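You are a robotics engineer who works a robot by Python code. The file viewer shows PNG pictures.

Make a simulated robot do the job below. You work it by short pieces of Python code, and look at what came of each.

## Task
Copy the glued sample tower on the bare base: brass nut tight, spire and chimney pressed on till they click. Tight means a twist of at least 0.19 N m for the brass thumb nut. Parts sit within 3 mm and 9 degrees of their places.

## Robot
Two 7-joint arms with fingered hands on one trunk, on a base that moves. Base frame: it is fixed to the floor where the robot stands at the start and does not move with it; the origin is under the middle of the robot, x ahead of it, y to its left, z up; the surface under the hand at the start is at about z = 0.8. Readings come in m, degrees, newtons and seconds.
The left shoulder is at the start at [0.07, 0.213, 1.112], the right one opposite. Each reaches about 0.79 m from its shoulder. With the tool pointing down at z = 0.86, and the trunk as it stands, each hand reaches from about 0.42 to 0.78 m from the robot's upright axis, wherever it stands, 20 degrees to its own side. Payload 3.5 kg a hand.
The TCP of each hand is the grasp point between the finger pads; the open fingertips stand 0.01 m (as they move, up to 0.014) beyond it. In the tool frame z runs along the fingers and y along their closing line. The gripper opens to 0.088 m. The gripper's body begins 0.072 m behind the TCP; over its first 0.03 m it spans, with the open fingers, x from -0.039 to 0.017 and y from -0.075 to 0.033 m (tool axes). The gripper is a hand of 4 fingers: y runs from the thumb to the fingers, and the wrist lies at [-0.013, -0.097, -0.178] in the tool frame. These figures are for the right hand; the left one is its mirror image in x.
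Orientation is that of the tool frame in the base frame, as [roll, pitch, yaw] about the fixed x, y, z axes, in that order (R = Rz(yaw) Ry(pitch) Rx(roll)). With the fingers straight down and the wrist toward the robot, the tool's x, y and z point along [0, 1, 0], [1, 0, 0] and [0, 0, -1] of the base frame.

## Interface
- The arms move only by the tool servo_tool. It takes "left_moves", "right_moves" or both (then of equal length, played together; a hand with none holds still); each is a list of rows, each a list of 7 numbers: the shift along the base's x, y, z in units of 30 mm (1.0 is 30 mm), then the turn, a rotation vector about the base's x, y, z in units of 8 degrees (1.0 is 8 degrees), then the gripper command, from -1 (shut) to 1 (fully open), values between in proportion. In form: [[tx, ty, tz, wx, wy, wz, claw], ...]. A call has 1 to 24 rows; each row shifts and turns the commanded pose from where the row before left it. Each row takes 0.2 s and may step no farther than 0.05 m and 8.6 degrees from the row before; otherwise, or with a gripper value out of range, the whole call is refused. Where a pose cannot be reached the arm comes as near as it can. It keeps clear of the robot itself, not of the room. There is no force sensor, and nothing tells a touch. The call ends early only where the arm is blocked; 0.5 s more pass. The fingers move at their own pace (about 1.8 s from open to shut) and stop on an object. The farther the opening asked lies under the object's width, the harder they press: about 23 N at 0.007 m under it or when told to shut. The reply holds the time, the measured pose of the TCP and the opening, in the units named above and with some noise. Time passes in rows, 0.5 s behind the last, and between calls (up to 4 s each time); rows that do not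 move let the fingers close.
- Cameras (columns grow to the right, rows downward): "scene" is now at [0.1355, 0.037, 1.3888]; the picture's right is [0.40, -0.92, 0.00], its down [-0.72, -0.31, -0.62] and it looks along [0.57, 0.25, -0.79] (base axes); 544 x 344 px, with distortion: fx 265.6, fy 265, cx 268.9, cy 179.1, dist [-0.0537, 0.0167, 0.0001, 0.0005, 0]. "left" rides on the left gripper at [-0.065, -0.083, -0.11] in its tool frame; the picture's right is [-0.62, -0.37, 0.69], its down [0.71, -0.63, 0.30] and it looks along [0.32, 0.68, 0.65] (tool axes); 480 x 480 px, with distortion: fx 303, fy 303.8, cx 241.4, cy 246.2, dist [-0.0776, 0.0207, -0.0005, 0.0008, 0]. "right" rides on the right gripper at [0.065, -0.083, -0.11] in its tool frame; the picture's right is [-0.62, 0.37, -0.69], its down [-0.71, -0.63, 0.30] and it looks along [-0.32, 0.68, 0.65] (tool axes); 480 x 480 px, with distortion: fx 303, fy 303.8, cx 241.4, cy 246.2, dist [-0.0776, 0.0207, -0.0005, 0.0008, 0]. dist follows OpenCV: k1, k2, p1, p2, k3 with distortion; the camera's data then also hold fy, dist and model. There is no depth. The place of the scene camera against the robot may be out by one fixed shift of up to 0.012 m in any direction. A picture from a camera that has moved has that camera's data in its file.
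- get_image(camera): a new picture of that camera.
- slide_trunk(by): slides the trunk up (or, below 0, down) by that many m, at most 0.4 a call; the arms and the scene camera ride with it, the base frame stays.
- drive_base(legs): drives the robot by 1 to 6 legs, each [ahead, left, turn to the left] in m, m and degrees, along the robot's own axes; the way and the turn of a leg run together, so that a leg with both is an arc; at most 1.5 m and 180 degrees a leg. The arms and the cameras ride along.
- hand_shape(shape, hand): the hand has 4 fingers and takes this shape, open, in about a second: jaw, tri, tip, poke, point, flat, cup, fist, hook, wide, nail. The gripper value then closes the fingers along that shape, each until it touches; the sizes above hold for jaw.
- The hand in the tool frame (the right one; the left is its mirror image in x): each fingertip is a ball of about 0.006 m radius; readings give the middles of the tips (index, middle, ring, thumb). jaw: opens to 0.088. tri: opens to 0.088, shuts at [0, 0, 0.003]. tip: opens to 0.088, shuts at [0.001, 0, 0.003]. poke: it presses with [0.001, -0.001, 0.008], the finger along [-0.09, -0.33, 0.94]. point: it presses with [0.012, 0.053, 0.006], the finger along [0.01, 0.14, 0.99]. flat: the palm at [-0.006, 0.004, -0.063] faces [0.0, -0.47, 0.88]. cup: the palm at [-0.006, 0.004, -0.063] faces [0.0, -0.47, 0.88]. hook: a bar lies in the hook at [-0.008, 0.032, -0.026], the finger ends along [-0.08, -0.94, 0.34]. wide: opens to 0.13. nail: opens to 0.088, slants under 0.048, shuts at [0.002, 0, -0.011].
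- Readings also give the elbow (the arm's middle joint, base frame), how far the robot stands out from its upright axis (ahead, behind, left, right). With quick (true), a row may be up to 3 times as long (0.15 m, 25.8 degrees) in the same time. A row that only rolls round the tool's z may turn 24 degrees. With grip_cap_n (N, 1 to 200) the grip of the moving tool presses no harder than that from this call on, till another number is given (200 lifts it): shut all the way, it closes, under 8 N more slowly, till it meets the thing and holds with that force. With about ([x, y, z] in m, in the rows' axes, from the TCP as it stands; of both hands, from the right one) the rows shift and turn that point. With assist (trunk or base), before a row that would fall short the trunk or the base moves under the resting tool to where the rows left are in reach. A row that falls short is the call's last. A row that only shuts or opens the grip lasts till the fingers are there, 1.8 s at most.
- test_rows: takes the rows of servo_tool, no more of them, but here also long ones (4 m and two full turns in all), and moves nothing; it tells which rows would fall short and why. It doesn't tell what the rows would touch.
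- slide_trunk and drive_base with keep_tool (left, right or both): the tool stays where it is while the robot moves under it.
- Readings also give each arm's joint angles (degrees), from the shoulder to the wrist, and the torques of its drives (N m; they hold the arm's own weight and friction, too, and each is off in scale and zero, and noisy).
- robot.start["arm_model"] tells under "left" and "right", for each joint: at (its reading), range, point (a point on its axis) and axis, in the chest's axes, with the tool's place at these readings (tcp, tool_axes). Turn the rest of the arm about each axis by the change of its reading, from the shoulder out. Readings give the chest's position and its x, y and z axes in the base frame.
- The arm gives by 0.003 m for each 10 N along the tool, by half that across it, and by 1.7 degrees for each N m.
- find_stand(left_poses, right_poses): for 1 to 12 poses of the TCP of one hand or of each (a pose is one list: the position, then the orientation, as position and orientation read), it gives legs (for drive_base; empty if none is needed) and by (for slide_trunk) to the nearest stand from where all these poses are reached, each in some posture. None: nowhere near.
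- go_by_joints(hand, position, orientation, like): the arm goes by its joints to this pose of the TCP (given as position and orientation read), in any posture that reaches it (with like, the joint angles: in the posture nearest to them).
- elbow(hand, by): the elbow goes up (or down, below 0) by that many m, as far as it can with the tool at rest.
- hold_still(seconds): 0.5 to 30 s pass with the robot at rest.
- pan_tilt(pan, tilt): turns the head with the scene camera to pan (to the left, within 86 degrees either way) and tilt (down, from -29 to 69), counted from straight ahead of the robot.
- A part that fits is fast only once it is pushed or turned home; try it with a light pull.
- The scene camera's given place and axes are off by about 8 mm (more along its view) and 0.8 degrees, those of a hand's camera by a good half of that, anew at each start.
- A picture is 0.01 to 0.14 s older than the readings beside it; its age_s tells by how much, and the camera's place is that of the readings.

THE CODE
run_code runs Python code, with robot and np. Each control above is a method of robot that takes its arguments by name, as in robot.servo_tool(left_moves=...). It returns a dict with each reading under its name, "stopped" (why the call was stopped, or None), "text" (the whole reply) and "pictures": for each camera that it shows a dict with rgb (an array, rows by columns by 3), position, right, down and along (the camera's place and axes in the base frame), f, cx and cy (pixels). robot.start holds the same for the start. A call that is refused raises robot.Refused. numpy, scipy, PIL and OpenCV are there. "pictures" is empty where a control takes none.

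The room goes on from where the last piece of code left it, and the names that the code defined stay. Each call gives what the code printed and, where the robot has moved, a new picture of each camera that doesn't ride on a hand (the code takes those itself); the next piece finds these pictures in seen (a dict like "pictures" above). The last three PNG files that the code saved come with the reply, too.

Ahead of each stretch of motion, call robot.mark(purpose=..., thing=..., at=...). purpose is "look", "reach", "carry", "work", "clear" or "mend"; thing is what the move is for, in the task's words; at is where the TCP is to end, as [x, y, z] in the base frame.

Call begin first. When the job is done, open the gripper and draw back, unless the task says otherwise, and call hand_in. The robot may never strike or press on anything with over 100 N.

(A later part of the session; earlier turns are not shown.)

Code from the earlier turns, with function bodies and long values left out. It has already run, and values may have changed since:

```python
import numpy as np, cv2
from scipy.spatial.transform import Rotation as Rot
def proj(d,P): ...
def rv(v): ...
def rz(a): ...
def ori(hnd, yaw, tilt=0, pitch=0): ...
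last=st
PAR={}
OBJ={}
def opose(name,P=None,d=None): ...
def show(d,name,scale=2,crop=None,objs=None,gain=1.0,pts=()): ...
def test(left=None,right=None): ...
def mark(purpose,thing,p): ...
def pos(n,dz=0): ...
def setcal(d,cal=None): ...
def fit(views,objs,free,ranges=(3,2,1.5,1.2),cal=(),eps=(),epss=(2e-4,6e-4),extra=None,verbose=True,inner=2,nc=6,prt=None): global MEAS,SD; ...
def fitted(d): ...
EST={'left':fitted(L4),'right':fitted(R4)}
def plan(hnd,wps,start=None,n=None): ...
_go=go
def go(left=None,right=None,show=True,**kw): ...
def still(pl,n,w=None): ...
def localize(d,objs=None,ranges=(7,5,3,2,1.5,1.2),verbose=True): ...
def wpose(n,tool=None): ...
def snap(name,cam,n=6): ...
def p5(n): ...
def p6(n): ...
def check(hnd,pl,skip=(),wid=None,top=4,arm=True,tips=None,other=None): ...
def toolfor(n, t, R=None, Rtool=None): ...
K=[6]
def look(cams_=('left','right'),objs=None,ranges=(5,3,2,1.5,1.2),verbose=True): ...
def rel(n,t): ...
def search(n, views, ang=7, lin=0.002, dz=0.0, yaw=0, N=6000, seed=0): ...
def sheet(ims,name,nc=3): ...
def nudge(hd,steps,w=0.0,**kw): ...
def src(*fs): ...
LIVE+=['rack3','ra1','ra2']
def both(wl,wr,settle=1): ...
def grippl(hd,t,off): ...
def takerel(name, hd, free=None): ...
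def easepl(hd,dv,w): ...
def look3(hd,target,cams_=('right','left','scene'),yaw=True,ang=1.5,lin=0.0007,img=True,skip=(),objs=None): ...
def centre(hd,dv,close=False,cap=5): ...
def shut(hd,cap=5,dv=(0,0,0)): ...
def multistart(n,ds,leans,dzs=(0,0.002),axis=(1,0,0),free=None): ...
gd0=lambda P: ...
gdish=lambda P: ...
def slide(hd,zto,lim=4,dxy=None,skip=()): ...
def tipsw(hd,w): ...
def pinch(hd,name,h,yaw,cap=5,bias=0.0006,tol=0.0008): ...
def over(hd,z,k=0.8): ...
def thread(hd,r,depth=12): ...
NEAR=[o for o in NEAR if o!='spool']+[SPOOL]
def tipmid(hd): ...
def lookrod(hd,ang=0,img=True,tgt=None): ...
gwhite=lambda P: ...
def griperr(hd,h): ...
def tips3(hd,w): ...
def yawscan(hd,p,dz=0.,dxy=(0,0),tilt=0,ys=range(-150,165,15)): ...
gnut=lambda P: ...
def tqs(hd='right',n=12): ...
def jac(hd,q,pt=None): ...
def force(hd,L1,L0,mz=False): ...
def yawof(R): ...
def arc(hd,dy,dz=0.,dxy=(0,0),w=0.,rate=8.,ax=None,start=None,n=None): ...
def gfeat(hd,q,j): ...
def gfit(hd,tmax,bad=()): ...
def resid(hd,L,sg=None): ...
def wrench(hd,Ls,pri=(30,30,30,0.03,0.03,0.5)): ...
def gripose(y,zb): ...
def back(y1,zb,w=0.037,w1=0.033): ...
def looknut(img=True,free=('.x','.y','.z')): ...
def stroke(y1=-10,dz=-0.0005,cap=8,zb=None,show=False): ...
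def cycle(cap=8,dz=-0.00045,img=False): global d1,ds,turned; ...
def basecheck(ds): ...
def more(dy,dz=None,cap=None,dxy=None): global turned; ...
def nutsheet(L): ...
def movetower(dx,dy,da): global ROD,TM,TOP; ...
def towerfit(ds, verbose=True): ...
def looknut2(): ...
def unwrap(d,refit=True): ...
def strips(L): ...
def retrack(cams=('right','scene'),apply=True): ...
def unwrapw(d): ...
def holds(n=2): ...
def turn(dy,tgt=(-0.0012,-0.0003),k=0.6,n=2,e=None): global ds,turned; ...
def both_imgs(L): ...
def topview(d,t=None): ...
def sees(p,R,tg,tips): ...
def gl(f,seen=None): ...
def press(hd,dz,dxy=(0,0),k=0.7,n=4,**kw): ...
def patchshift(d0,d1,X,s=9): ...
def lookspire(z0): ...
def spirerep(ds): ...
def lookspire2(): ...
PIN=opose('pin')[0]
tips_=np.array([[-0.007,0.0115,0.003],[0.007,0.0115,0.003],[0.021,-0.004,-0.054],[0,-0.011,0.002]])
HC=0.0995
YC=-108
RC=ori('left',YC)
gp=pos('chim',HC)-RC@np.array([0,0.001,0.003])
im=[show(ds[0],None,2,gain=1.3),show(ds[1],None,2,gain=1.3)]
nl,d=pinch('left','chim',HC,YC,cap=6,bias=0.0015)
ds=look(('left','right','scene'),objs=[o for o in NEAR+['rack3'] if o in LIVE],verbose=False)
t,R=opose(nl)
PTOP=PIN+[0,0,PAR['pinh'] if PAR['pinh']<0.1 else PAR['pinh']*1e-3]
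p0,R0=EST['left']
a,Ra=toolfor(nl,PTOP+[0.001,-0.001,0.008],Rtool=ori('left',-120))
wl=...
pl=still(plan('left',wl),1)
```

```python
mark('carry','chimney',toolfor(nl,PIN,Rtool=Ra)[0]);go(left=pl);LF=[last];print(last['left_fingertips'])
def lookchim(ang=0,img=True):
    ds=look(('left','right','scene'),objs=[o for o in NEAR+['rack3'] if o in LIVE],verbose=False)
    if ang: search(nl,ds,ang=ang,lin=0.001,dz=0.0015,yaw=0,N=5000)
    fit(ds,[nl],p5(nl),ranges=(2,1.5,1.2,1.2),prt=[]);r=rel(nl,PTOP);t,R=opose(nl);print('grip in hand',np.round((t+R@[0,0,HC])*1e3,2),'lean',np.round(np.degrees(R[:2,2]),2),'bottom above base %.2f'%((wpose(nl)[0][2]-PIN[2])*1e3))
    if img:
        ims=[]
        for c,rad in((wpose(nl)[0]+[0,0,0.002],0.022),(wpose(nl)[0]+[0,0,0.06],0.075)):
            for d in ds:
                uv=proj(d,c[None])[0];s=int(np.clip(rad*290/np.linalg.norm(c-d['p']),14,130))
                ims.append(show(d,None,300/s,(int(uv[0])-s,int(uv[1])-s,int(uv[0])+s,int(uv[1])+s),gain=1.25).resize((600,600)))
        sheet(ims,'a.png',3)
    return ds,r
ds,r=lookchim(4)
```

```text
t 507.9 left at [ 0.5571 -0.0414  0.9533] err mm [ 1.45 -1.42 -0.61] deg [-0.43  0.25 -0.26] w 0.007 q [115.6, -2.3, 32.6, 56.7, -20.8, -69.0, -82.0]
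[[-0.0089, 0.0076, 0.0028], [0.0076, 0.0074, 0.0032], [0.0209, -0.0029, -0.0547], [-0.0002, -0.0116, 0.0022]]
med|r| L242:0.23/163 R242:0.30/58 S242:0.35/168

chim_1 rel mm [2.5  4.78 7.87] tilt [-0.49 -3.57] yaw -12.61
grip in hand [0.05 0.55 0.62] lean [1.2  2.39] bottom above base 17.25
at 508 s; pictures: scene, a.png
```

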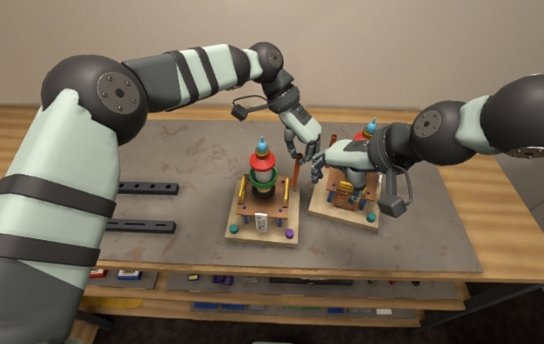

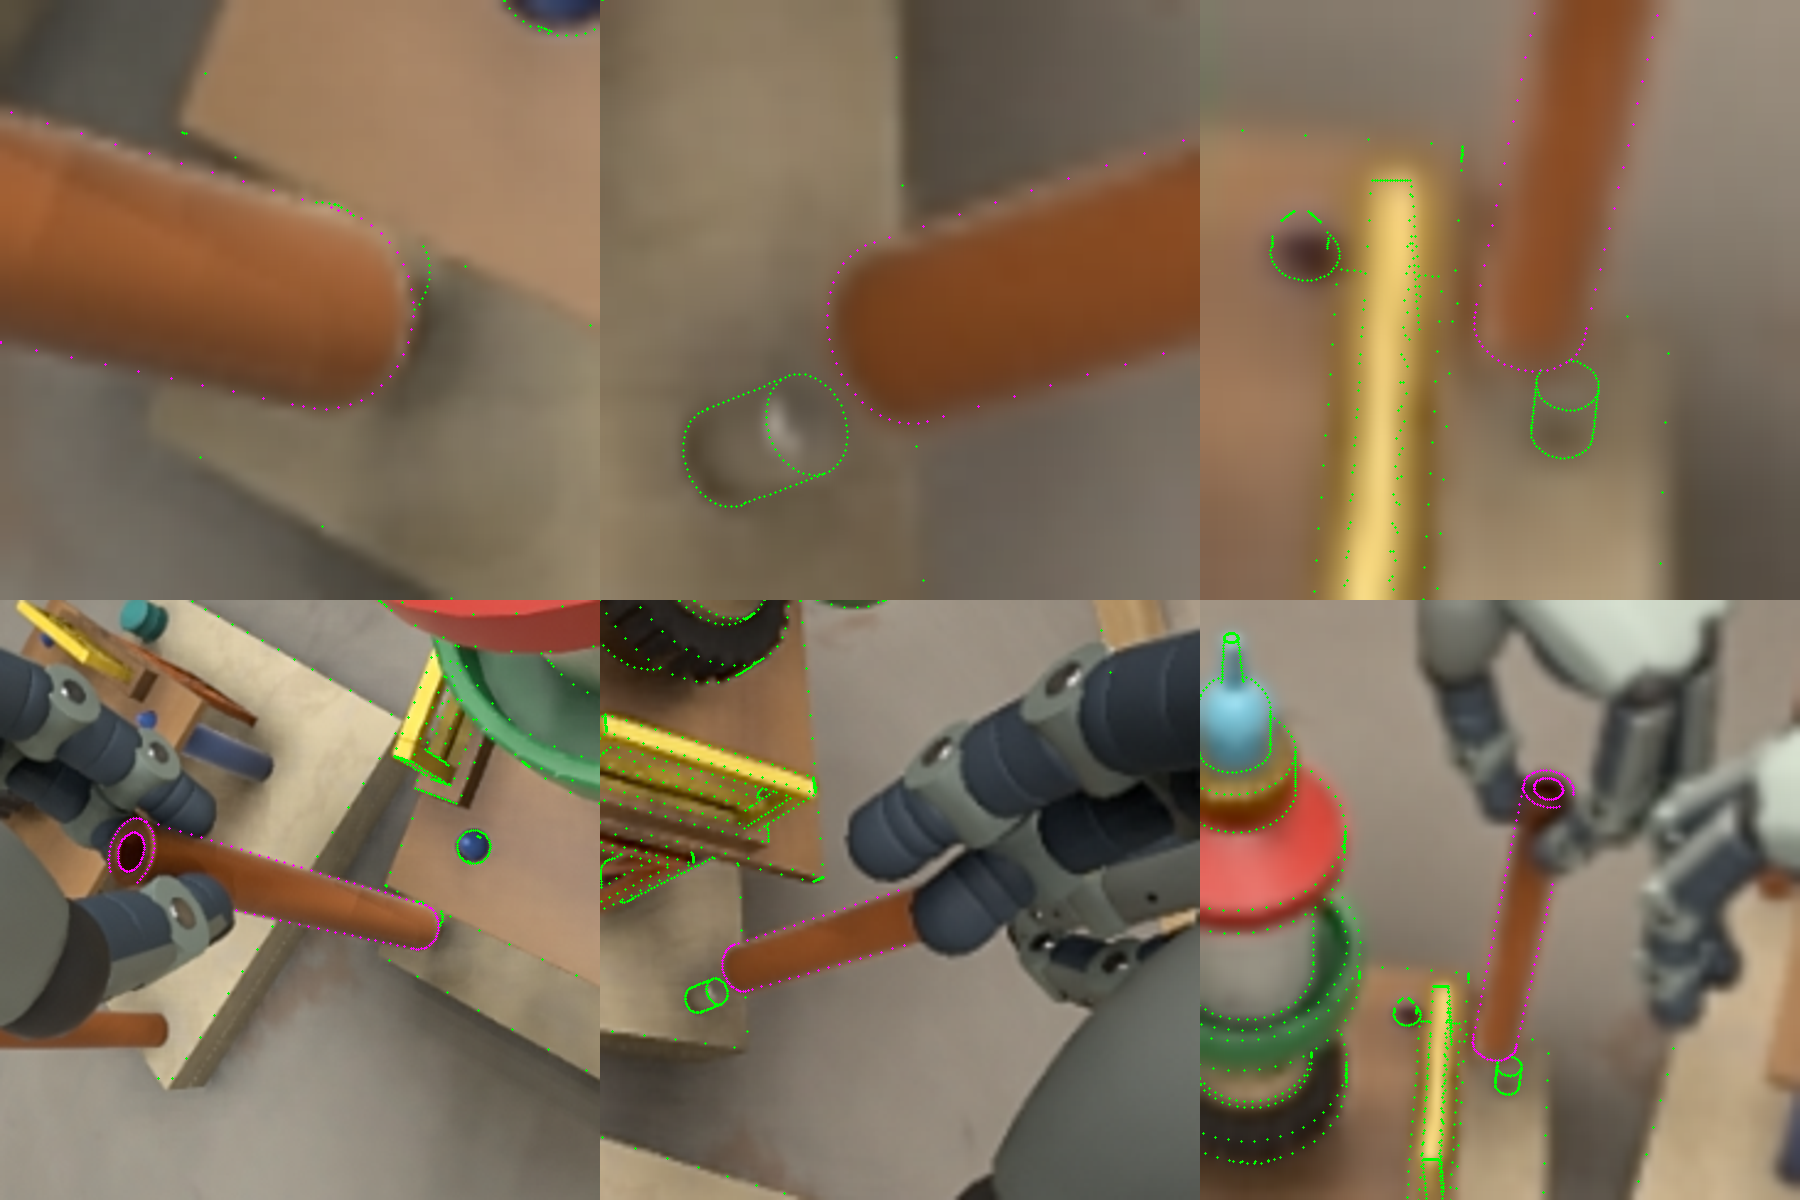

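```python
a,Ra=toolfor(nl,PTOP+[0.0002,0.0002,0.0022],Rtool=EST['left'][1]);p,R=EST['left'];print((a-p)*1e3)
pl=[(p,R,0.)]+[(p+u_*(a-p)+[0,0,0.0015*np.sin(np.pi*u_)],rv(u_*Rot.from_matrix(Ra@R.T).as_rotvec())@R,0.) for u_ in(0.3,0.7,1,1,1)]
check('left',pl,top=4);go(left=pl);LF.append(last)
ds,r=lookchim(1.0)
```

```text
[-1.4528  1.6562 -5.5029]
left rows 5 margin 21 err 0.0000 [('pin', 3.4, 2, 'part'), ('base', 11.6, 2, 'part'), ('deck_10', 15.9, 2, 'part'), ('p1_2', 25.1, 1, 'part')]
t 509.0 left at [ 0.5561 -0.0392  0.9481] err mm [ 0.43 -0.89  0.66] deg [-0.03 -0.04 -0.04] w 0.0069 q [114.7, 0.1, 33.2, 58.8, -22.5, -67.0, -83.1]
med|r| L243:0.21/145 R243:0.27/62 S243:0.25/174

chim_1 rel mm [-0.58  1.58  3.46] tilt [0.35 0.06] yaw -12.63
grip in hand [-0.81 -0.63 -0.77] lean [1.12 2.16] bottom above base 12.84
at 509 s; pictures: scene, a.png
```

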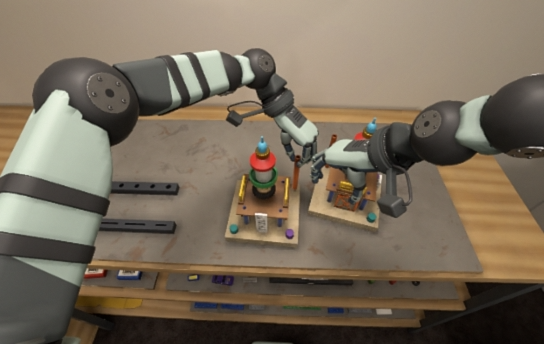

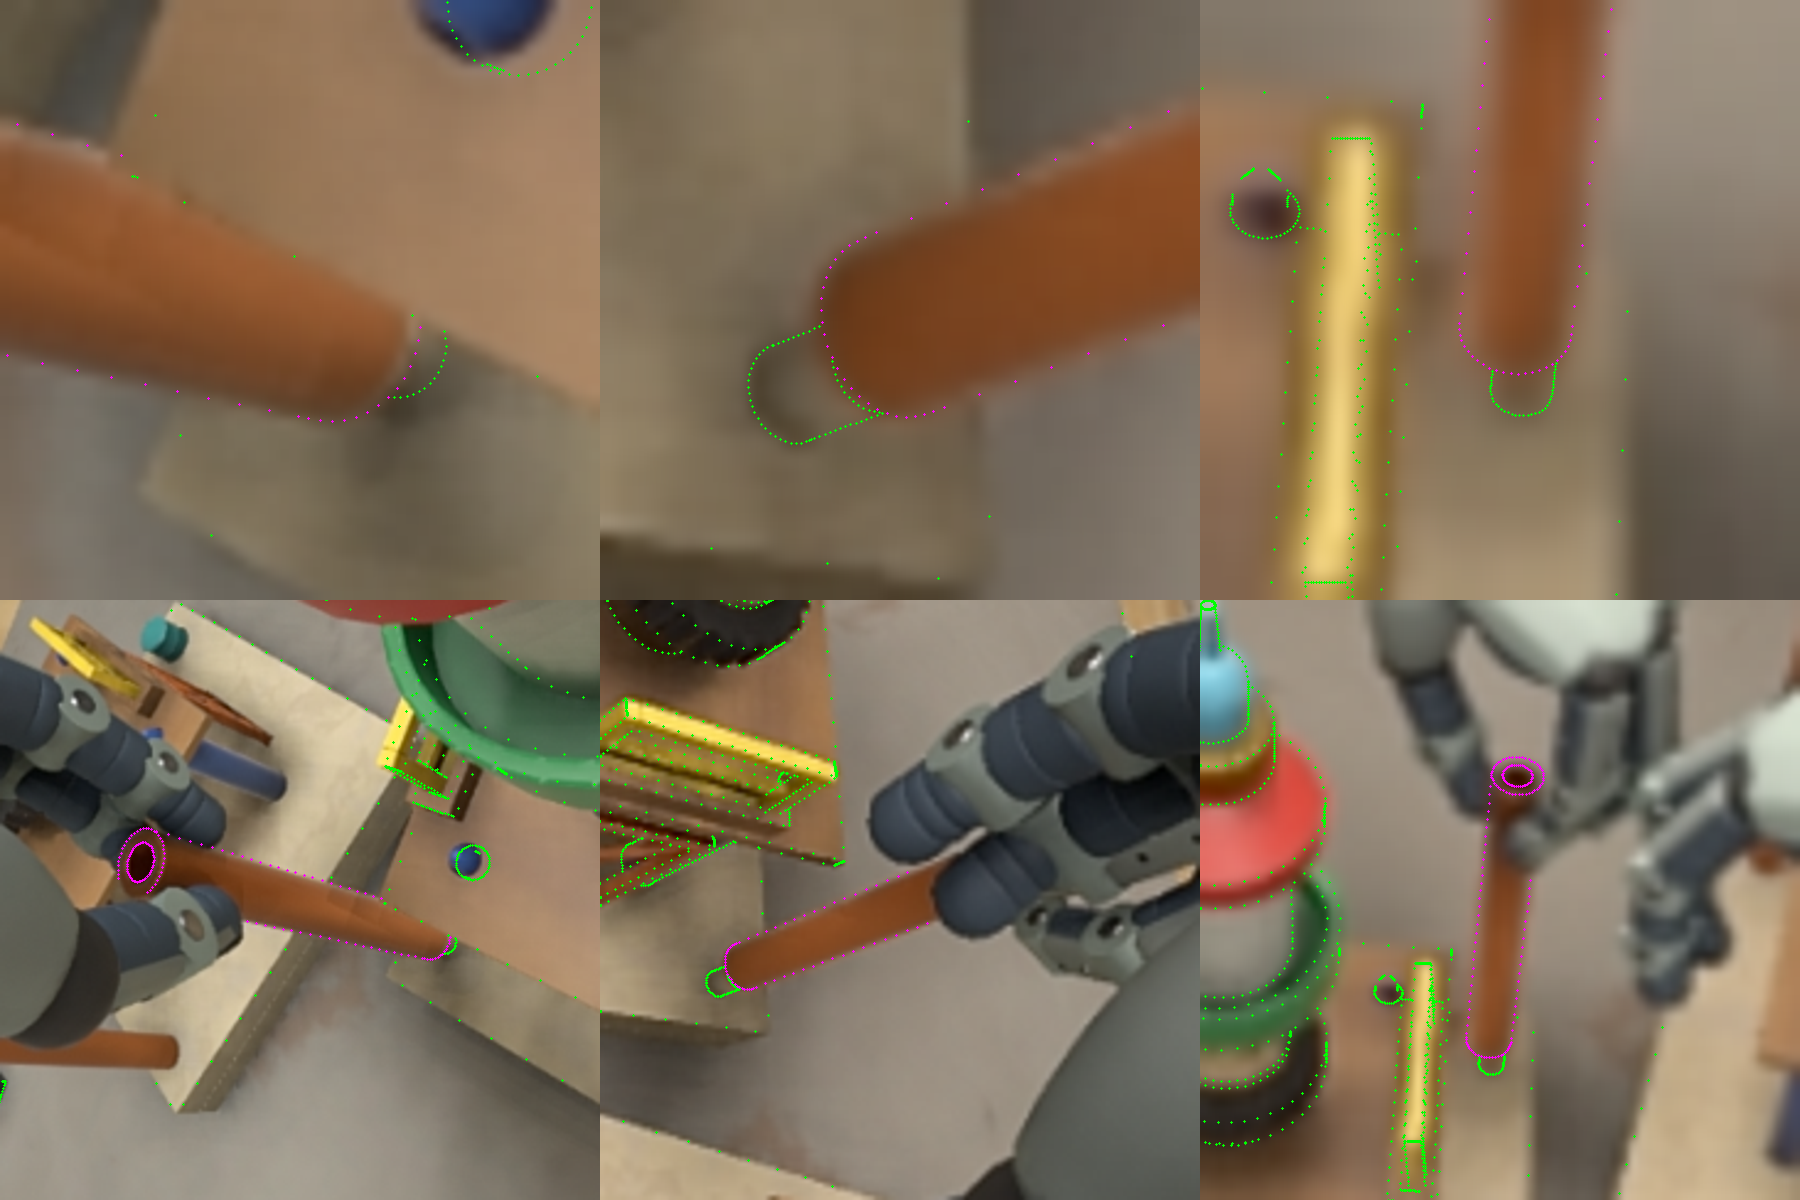

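```python
dL=ds[0]
for objs in (['base','deck_10','sbase','p1_2','ra2_2'],['base','deck_10','sbase','mat','p1_2','ra2_2','dish_2','white_2']):
    dL['eps']=np.zeros(6);setcal(dL);localize(dL,[o for o in objs if o in dL['objs']],(8,6,4,3,2,1.5,1.2));e=fitted(dL);print(np.round((e[0]-a)*1e3,2),np.round(np.degrees(Rot.from_matrix(e[1]@Ra.T).as_rotvec()),2))
dL['eps']=np.zeros(6);setcal(dL);localize(dL,['base','deck_10','sbase','p1_2','ra2_2'],(8,6,4,3,2,1.5,1.2));EST['left']=fitted(dL)
for d in ds: d['tool']['left']=EST['left']
fit(ds,[nl],p5(nl),ranges=(3,2,1.5,1.2,1.2),prt=[]);r=rel(nl,PTOP);t,R=opose(nl);print('grip in hand',np.round((t+R@[0,0,HC])*1e3,2))
keep={k:PAR[k] for k in p6(nl)};fit(ds[1:],[nl],p5(nl),ranges=(2,1.5,1.2),prt=[]);rel(nl,PTOP);PAR.update(keep)
show(dL,'a.png',4.5,(200,180,480,420),gain=1.25)
```

```text
L243 med 0.35 n 178 eps [ 0.3 -0.1 -0.7  0.2  7.  -4.4] sd [0.25 0.17 0.36 0.71 0.95 1.03]
[-0.21  0.47  0.09] [ 0.36  0.23 -0.02]
L243 med 0.35 n 301 eps [ 2.4  0.  -1.   0.3  0.8 -0.4] sd [0.17 0.06 0.22 0.33 0.53 0.8 ]
[-0.42  1.37 -0.56] [ 0.01 -0.   -0.06]
L243 med 0.35 n 178 eps [ 0.3 -0.1 -0.7  0.2  7.  -4.4] sd [0.25 0.17 0.36 0.71 0.95 1.03]
med|r| L243:0.21/145 R243:0.24/62 S243:0.26/175

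chim_1 rel mm [-0.49  1.79  3.04] tilt [ 0.26 -0.15] yaw -12.64
grip in hand [-0.4  -0.14 -0.16]
med|r| R243:0.17/63 S243:0.28/174

chim_1 rel mm [-0.05  2.05  2.11] tilt [ 0.33 -0.3 ] yaw -12.64
at 509 s; pictures: a.png
```

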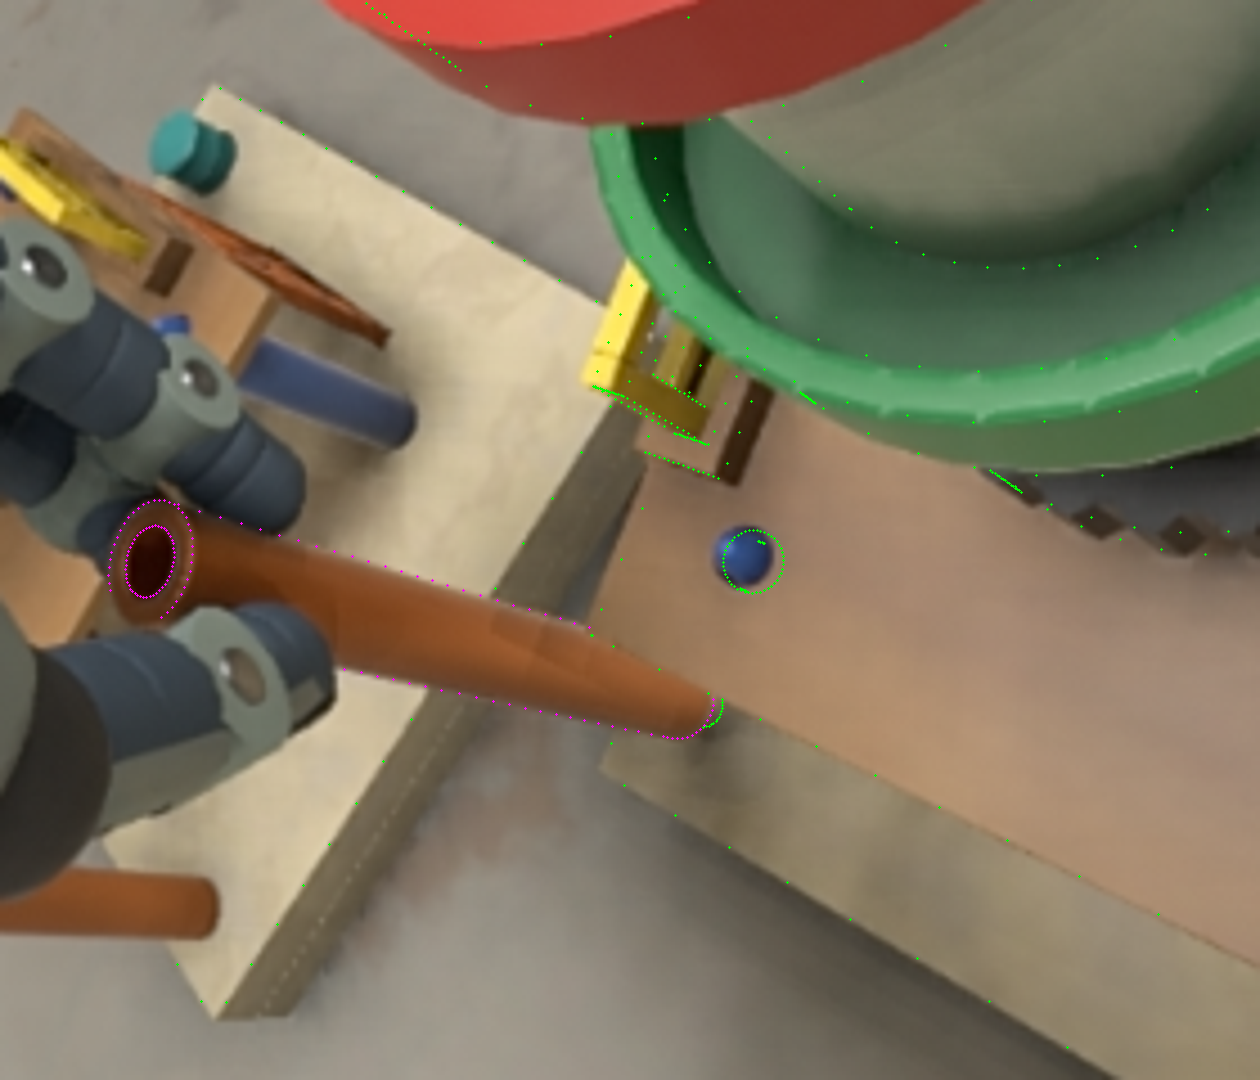

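```python
def lookchim(ang=0,img=True):
    K[0]+=1;ds=[snap(c[0].upper()+str(K[0]),c,5) for c in('left','right','scene')]
    localize(ds[0],['base','deck_10','sbase','ra2_2'],(6,4,3,2,1.5,1.2),False);e=fitted(ds[0]);print('left fit-plan',np.round((e[0]-EST['left'][0])*1e3,2));EST['left']=e
    for d in ds[1:]: localize(d,[o for o in NEAR+['rack3'] if o in d['objs']],(5,3,2,1.5,1.2),False)
    EST['right']=fitted(ds[1])
    for d in ds:
        for hd in EST: d['tool'][hd]=EST[hd]
        d.pop('mask',None);d.pop('maskh',None)
    if ang: search(nl,ds,ang=ang,lin=0.001,dz=0.002,yaw=0,N=5000)
    fit(ds,[nl],p5(nl),ranges=(2,1.5,1.2,1.2),prt=[]);r=rel(nl,PTOP);t,R=opose(nl);print('grip in hand',np.round((t+R@[0,0,HC])*1e3,2),'lean',np.round(np.degrees(R[:2,2]),2),'bottom above base %.2f'%((wpose(nl)[0][2]-PIN[2])*1e3))
    keep={k:PAR[k] for k in p6(nl)};fit(ds[1:],[nl],p5(nl),ranges=(2,1.5,1.2),verbose=False);r2=rel(nl,PTOP);PAR.update(keep)
    if img:
        ims=[]
        for c,rad in((wpose(nl)[0]+[0,0,0.002],0.022),(wpose(nl)[0]+[0,0,0.06],0.075)):
            for d in ds:
                uv=proj(d,c[None])[0];s=int(np.clip(rad*290/np.linalg.norm(c-d['p']),14,130))
                ims.append(show(d,None,300/s,(int(uv[0])-s,int(uv[1])-s,int(uv[0])+s,int(uv[1])+s),gain=1.25).resize((600,600)))
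        sheet(ims,'a.png',3)
    return ds,(r+r2)/2
nudge('left',[(0.2,-1.6,-0.5),(0,0,-1.2),(0,0,0)]);LF.append(last)
ds,r=lookchim(0.7);print(r*1e3)
```

```text
t 509.7 left at [ 0.5558 -0.0397  0.9473] err mm [ 0.18 -0.31  1.46] deg [-0.29 -0.15  0.01] w 0.0069 q [114.5, -0.1, 33.3, 58.5, -22.4, -67.0, -83.0]
left fit-plan [-0.04  1.08  0.34]
med|r| L244:0.20/145 R244:0.43/65 S244:0.39/167

chim_1 rel mm [-0.06 -0.32  1.29] tilt [0.13 0.45] yaw -12.73
grip in hand [-0.08  0.28  0.25] lean [1.05 2.12] bottom above base 10.67
chim_1 rel mm [0.45 0.54 1.47] tilt [ 0.06 -0.42] yaw -12.73
[0.1981 0.1135 1.3773]
at 510 s; pictures: scene, a.png
```

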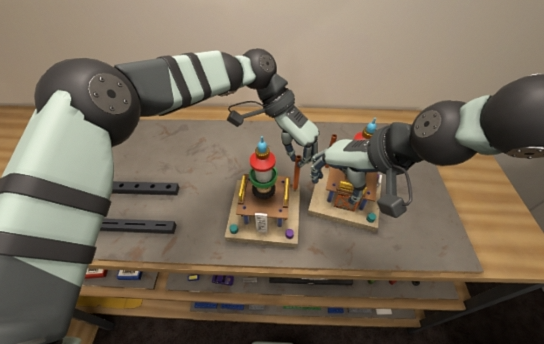

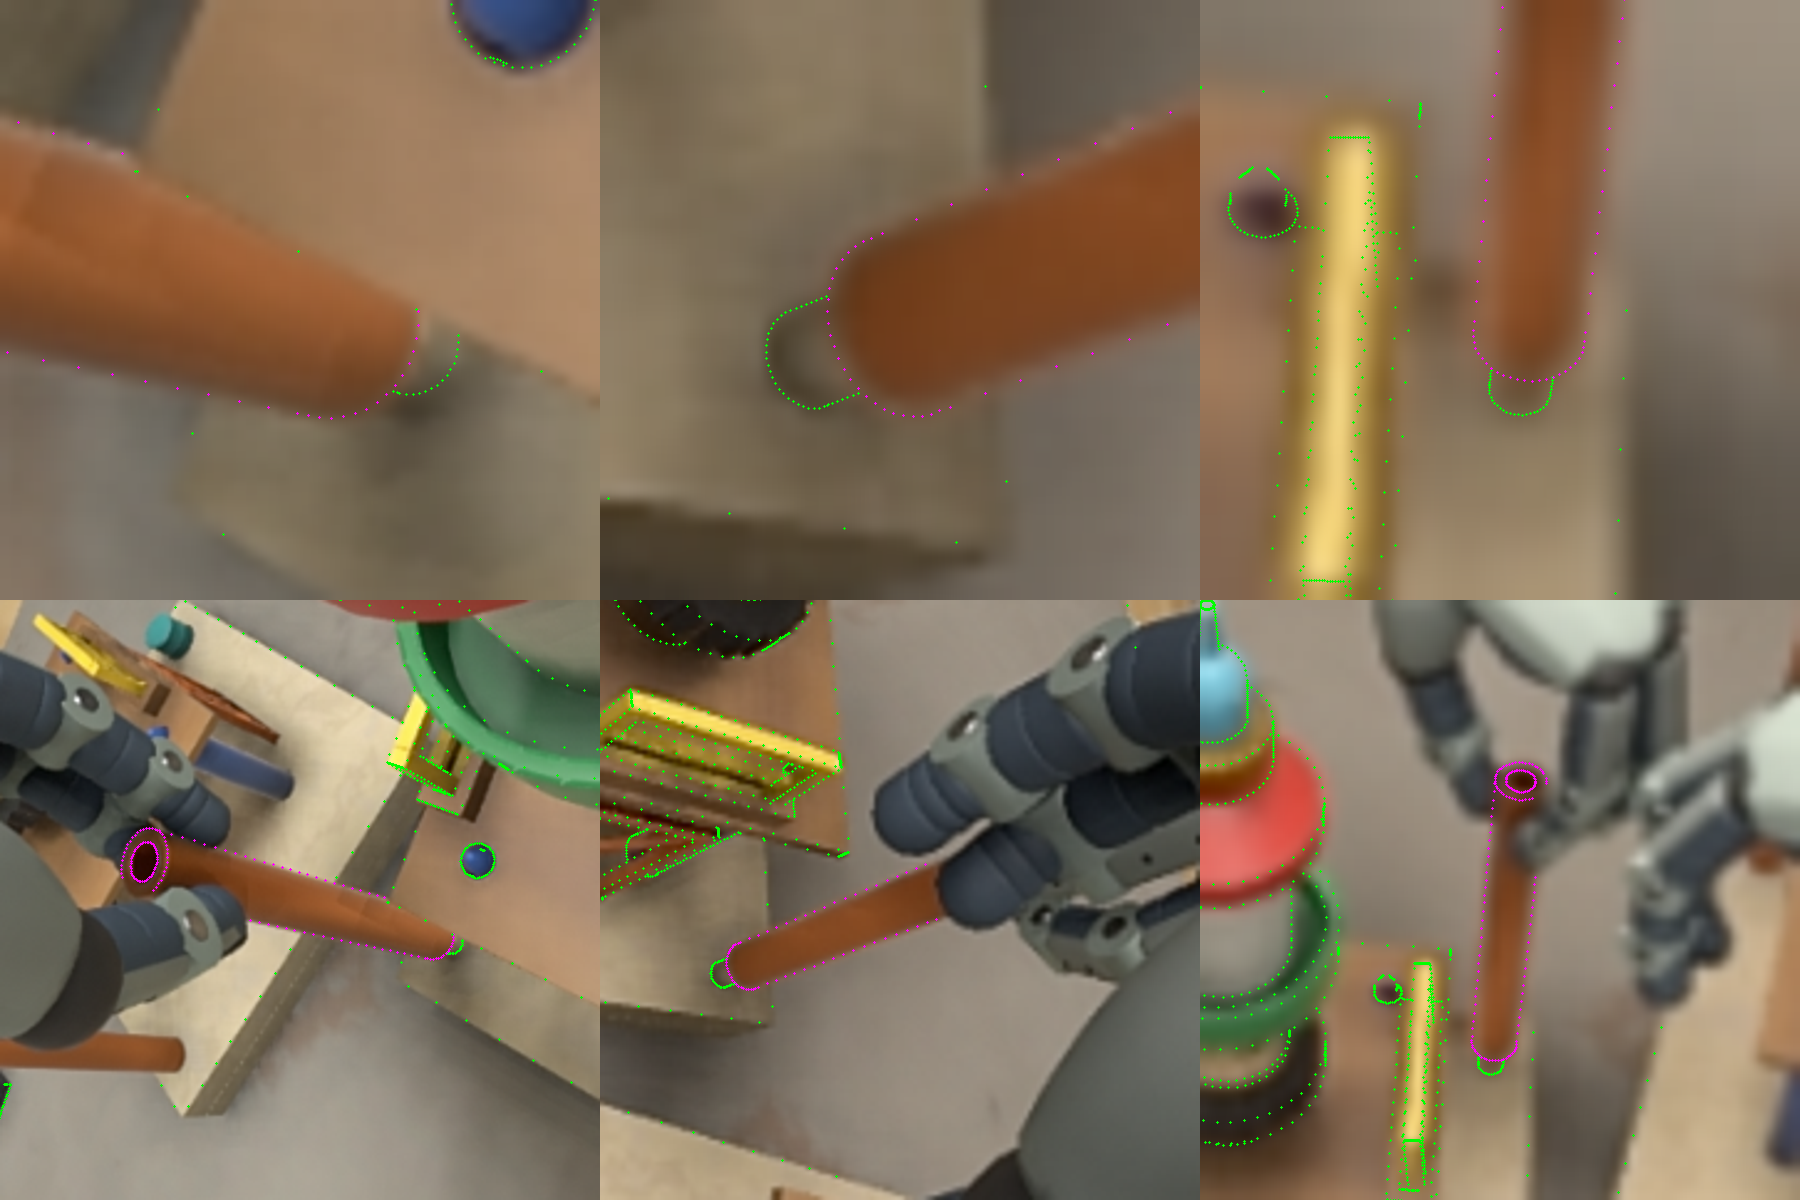

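```python
mark('work','chimney',EST['left'][0]+[0,0,-0.011])
nudge('left',[(-0.1,0,-1.4),(0,0,-1.4),(0,0,-1.6),(0,0,-1.6)],grip_cap_n=9);print('dF',np.round(force('left',last,LF)[0],2),last['left_fingertips'])
ds,r=lookchim(0.7);print(r*1e3)
```

```text
t 510.8 left at [ 0.5529 -0.0404  0.9414] err mm [-2.65 -2.04  1.24] deg [ 0.27 -0.15  0.07] w 0.0065 q [114.3, -0.2, 32.8, 59.2, -22.6, -66.0, -83.3]
dF [0.16 0.74 0.48] [[-0.0074, 0.0069, 0.0034], [0.0075, 0.0076, 0.0024], [0.0209, -0.0029, -0.0547], [0.0008, -0.0102, 0.0018]]
left fit-plan [-1.49 -0.41  0.5 ]
med|r| L245:0.22/140 R245:0.25/69 S245:0.34/160

chim_1 rel mm [-0.5   0.06 -4.56] tilt [-0.34 -0.39] yaw -12.67
grip in hand [0.54 0.69 0.63] lean [1.03 2.92] bottom above base 4.83
chim_1 rel mm [ 0.6   0.38 -5.46] tilt [-0.76 -0.53] yaw -12.67
[ 0.049   0.2194 -5.0107]
at 511 s; pictures: scene, a.png
```

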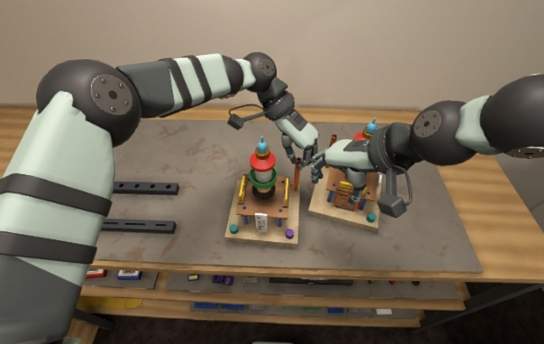

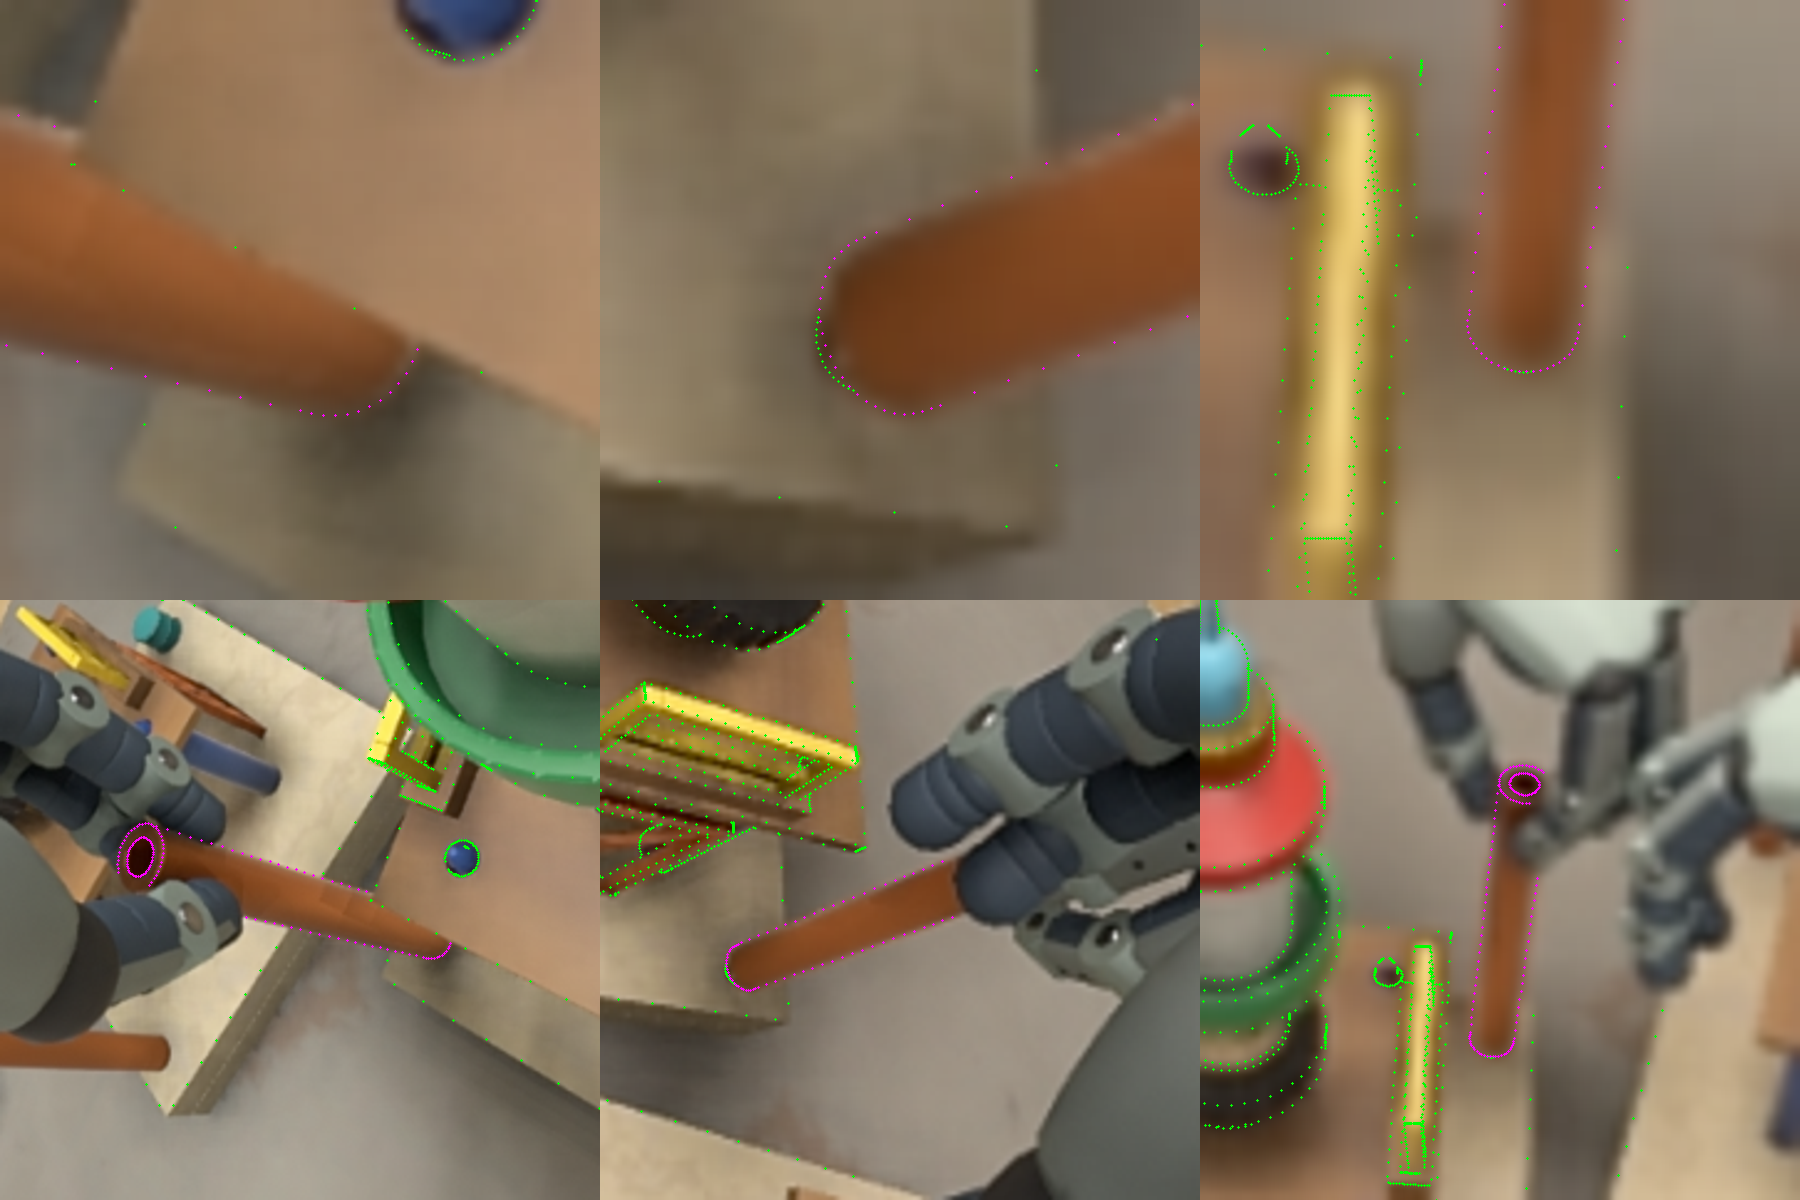

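```python
nudge('left',[(0.5,0.5,-1.2),(0.3,0.3,-1.3),(0,0,-1.3),(0,0,-1.2)],grip_cap_n=12);print('dF',np.round(force('left',last,LF)[0],2),last['left_fingertips'])
ds,r=lookchim(0.7);print(r*1e3)
```

```text
t 511.9 left at [ 0.5549 -0.0396  0.938 ] err mm [ 0.08 -1.68  2.29] deg [-0.17 -0.19  0.09] w 0.0057 q [113.5, -0.3, 32.6, 58.5, -22.7, -66.0, -83.6]
dF [-0.64  0.78  3.56] [[-0.0074, 0.0069, 0.0034], [0.0075, 0.0074, 0.0031], [0.0209, -0.0029, -0.0547], [0.0004, -0.0092, 0.0024]]
left fit-plan [ 0.91 -0.09  0.76]
med|r| L246:0.22/138 R246:0.20/71 S246:0.38/165

chim_1 rel mm [-0.5   0.29 -8.25] tilt [0.52 0.26] yaw -12.67
grip in hand [0.04 0.25 0.05] lean [1.49 2.01] bottom above base 1.14
chim_1 rel mm [ 0.04  0.68 -8.69] tilt [ 0.41 -0.03] yaw -12.67
[-0.2332  0.4867 -8.4687]
at 512 s; pictures: scene, a.png
```

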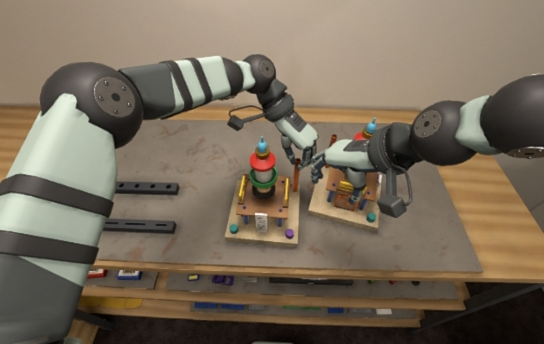

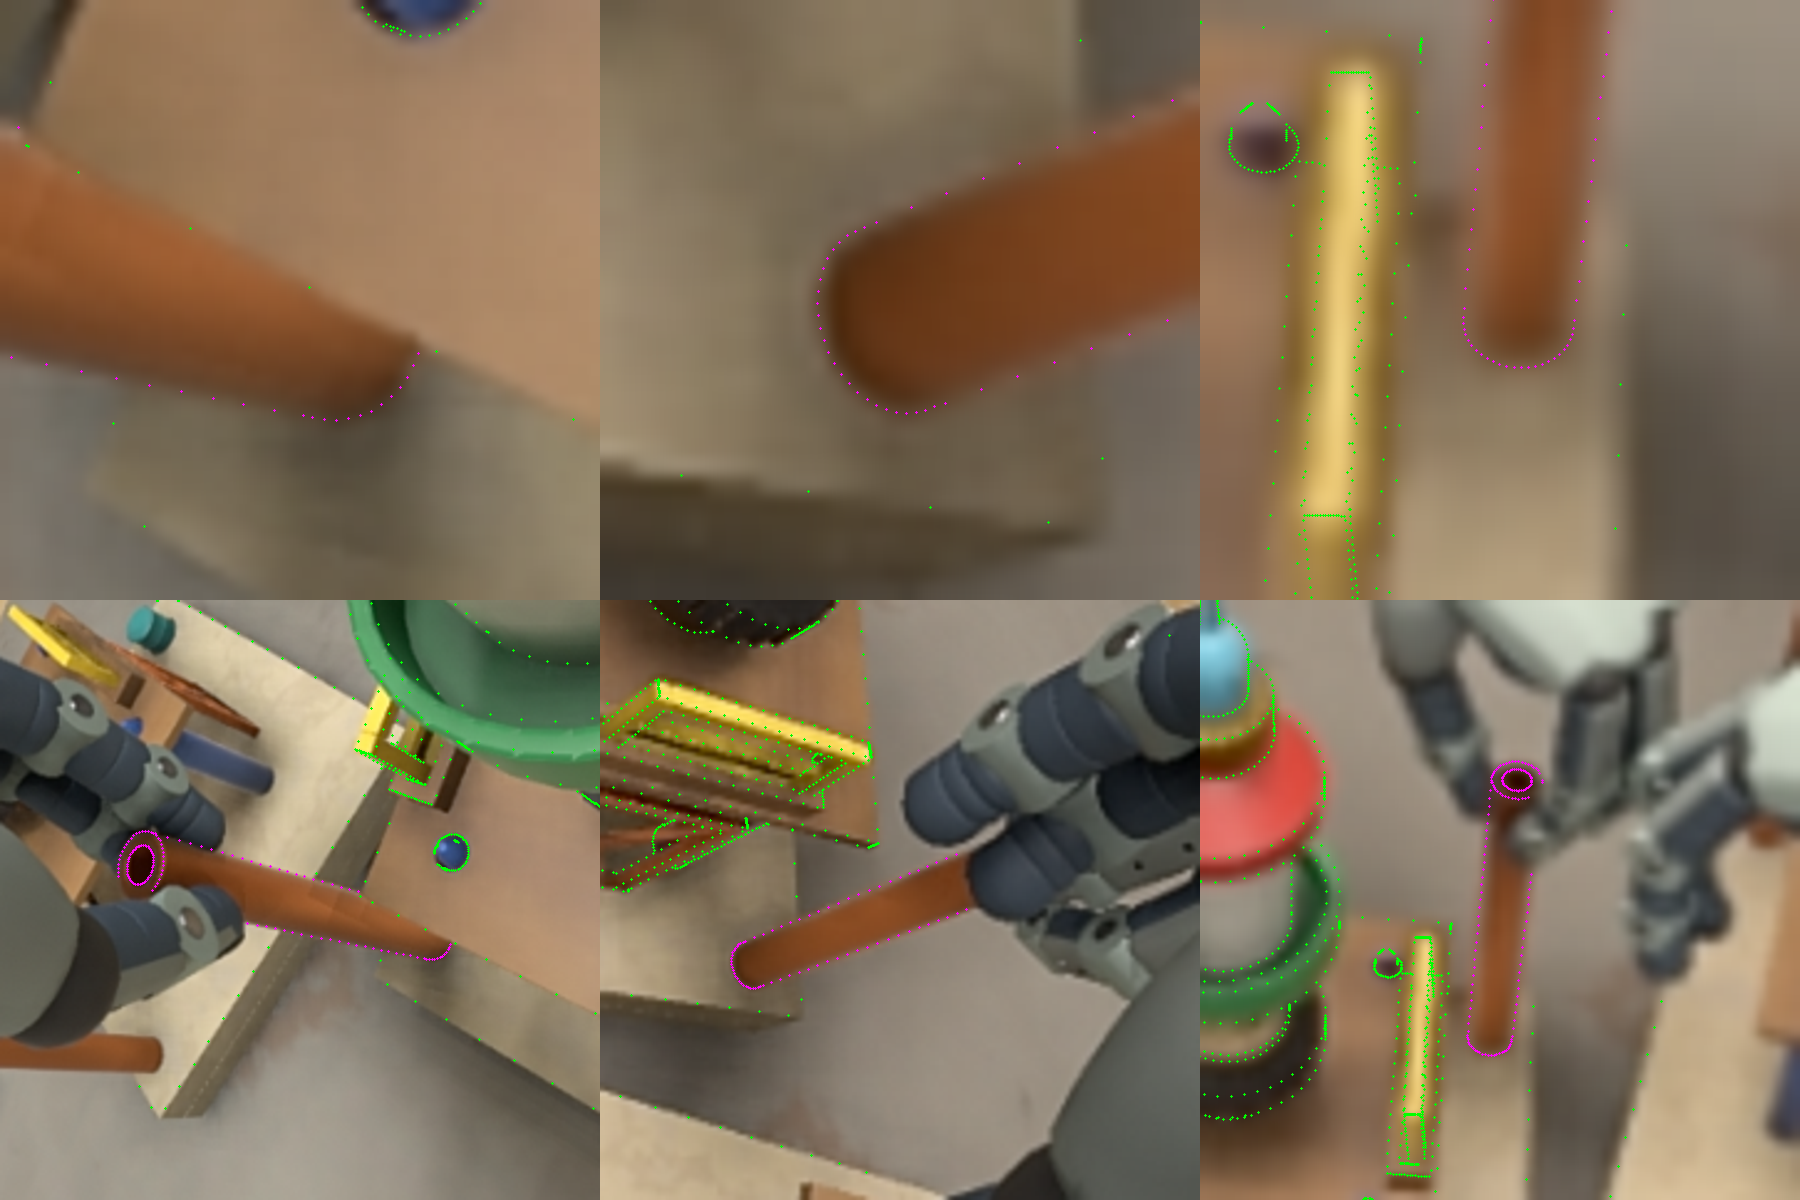

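```python
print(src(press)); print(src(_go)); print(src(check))
ds,r=lookchim(0.7)
print(r, EST['left'][0])
print(force('left',last,LF))
print(last['text'] if 'text' in last else last)
```

```text
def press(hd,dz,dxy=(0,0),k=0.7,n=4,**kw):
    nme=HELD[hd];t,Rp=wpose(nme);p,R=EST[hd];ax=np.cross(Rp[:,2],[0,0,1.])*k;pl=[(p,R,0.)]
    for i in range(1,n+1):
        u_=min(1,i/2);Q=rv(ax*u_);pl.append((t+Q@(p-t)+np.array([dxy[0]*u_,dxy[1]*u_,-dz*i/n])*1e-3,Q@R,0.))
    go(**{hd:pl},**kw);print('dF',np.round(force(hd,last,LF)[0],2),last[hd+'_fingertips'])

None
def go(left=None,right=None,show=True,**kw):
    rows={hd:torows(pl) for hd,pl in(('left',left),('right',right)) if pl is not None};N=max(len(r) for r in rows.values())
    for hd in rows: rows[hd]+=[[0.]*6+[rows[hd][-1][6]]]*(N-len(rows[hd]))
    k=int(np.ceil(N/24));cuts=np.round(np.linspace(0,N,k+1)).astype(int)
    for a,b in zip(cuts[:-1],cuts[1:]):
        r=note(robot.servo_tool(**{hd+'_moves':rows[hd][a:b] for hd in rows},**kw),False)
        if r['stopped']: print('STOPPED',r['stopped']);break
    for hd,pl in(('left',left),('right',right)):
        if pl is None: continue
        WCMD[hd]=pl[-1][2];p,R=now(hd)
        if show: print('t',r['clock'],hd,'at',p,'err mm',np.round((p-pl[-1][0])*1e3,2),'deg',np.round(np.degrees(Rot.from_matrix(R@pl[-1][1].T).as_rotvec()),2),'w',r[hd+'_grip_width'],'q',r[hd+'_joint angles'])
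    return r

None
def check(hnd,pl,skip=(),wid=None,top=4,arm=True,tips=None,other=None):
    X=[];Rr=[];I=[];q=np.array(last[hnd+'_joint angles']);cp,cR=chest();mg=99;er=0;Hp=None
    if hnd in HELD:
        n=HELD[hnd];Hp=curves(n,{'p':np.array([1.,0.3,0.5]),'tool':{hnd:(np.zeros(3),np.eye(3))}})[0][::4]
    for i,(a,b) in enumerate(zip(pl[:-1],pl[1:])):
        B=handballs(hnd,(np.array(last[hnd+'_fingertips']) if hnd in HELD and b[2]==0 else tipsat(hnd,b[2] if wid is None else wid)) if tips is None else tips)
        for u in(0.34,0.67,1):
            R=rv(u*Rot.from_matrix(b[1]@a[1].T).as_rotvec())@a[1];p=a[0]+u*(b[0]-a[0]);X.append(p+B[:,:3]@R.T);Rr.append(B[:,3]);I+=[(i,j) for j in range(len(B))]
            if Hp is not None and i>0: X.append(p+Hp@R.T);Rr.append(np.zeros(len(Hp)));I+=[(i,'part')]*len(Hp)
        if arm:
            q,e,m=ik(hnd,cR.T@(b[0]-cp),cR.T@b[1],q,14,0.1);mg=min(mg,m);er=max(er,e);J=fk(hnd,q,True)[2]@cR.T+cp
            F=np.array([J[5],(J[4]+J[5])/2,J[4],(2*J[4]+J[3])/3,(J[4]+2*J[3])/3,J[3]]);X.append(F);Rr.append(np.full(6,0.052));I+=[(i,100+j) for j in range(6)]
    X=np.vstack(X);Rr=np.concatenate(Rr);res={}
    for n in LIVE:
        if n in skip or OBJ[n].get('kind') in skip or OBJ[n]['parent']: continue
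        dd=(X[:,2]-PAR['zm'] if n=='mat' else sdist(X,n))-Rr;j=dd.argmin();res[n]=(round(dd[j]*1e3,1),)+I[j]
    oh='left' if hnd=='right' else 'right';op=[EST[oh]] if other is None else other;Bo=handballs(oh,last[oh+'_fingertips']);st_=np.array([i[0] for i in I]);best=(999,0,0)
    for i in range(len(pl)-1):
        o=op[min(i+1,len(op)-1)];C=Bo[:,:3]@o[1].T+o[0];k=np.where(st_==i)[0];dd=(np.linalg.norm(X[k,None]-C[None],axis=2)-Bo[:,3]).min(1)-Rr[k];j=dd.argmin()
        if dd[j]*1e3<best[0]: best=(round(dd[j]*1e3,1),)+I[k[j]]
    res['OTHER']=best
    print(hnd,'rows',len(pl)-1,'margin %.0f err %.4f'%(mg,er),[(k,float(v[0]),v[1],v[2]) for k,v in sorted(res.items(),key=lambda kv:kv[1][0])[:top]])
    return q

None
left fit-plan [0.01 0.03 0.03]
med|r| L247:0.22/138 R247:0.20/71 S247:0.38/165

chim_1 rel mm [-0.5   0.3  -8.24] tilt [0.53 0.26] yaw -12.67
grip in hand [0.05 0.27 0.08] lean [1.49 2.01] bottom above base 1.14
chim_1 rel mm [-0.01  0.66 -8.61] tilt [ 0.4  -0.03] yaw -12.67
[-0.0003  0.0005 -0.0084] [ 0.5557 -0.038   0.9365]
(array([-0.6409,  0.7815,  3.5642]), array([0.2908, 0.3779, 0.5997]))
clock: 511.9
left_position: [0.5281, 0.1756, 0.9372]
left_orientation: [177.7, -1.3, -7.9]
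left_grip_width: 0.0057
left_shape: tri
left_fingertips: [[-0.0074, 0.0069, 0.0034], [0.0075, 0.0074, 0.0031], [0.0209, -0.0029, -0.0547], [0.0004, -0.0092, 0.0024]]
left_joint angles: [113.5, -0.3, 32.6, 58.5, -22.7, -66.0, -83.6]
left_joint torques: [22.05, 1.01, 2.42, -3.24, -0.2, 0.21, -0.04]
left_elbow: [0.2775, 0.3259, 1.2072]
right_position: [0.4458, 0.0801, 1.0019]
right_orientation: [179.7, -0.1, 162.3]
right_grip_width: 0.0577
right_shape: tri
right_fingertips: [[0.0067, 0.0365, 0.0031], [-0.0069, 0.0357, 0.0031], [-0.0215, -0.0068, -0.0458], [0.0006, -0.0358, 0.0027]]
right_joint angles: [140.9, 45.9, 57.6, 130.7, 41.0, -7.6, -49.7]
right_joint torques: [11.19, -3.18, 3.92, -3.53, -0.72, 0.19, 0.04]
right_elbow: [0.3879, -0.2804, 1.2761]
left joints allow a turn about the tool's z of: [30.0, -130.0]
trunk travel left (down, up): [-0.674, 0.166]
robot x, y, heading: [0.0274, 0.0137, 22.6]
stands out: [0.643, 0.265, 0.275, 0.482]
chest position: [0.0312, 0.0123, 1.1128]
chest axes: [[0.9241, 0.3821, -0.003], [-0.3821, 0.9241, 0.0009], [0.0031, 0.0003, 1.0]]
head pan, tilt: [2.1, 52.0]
at 512 s; pictures: a.png
```

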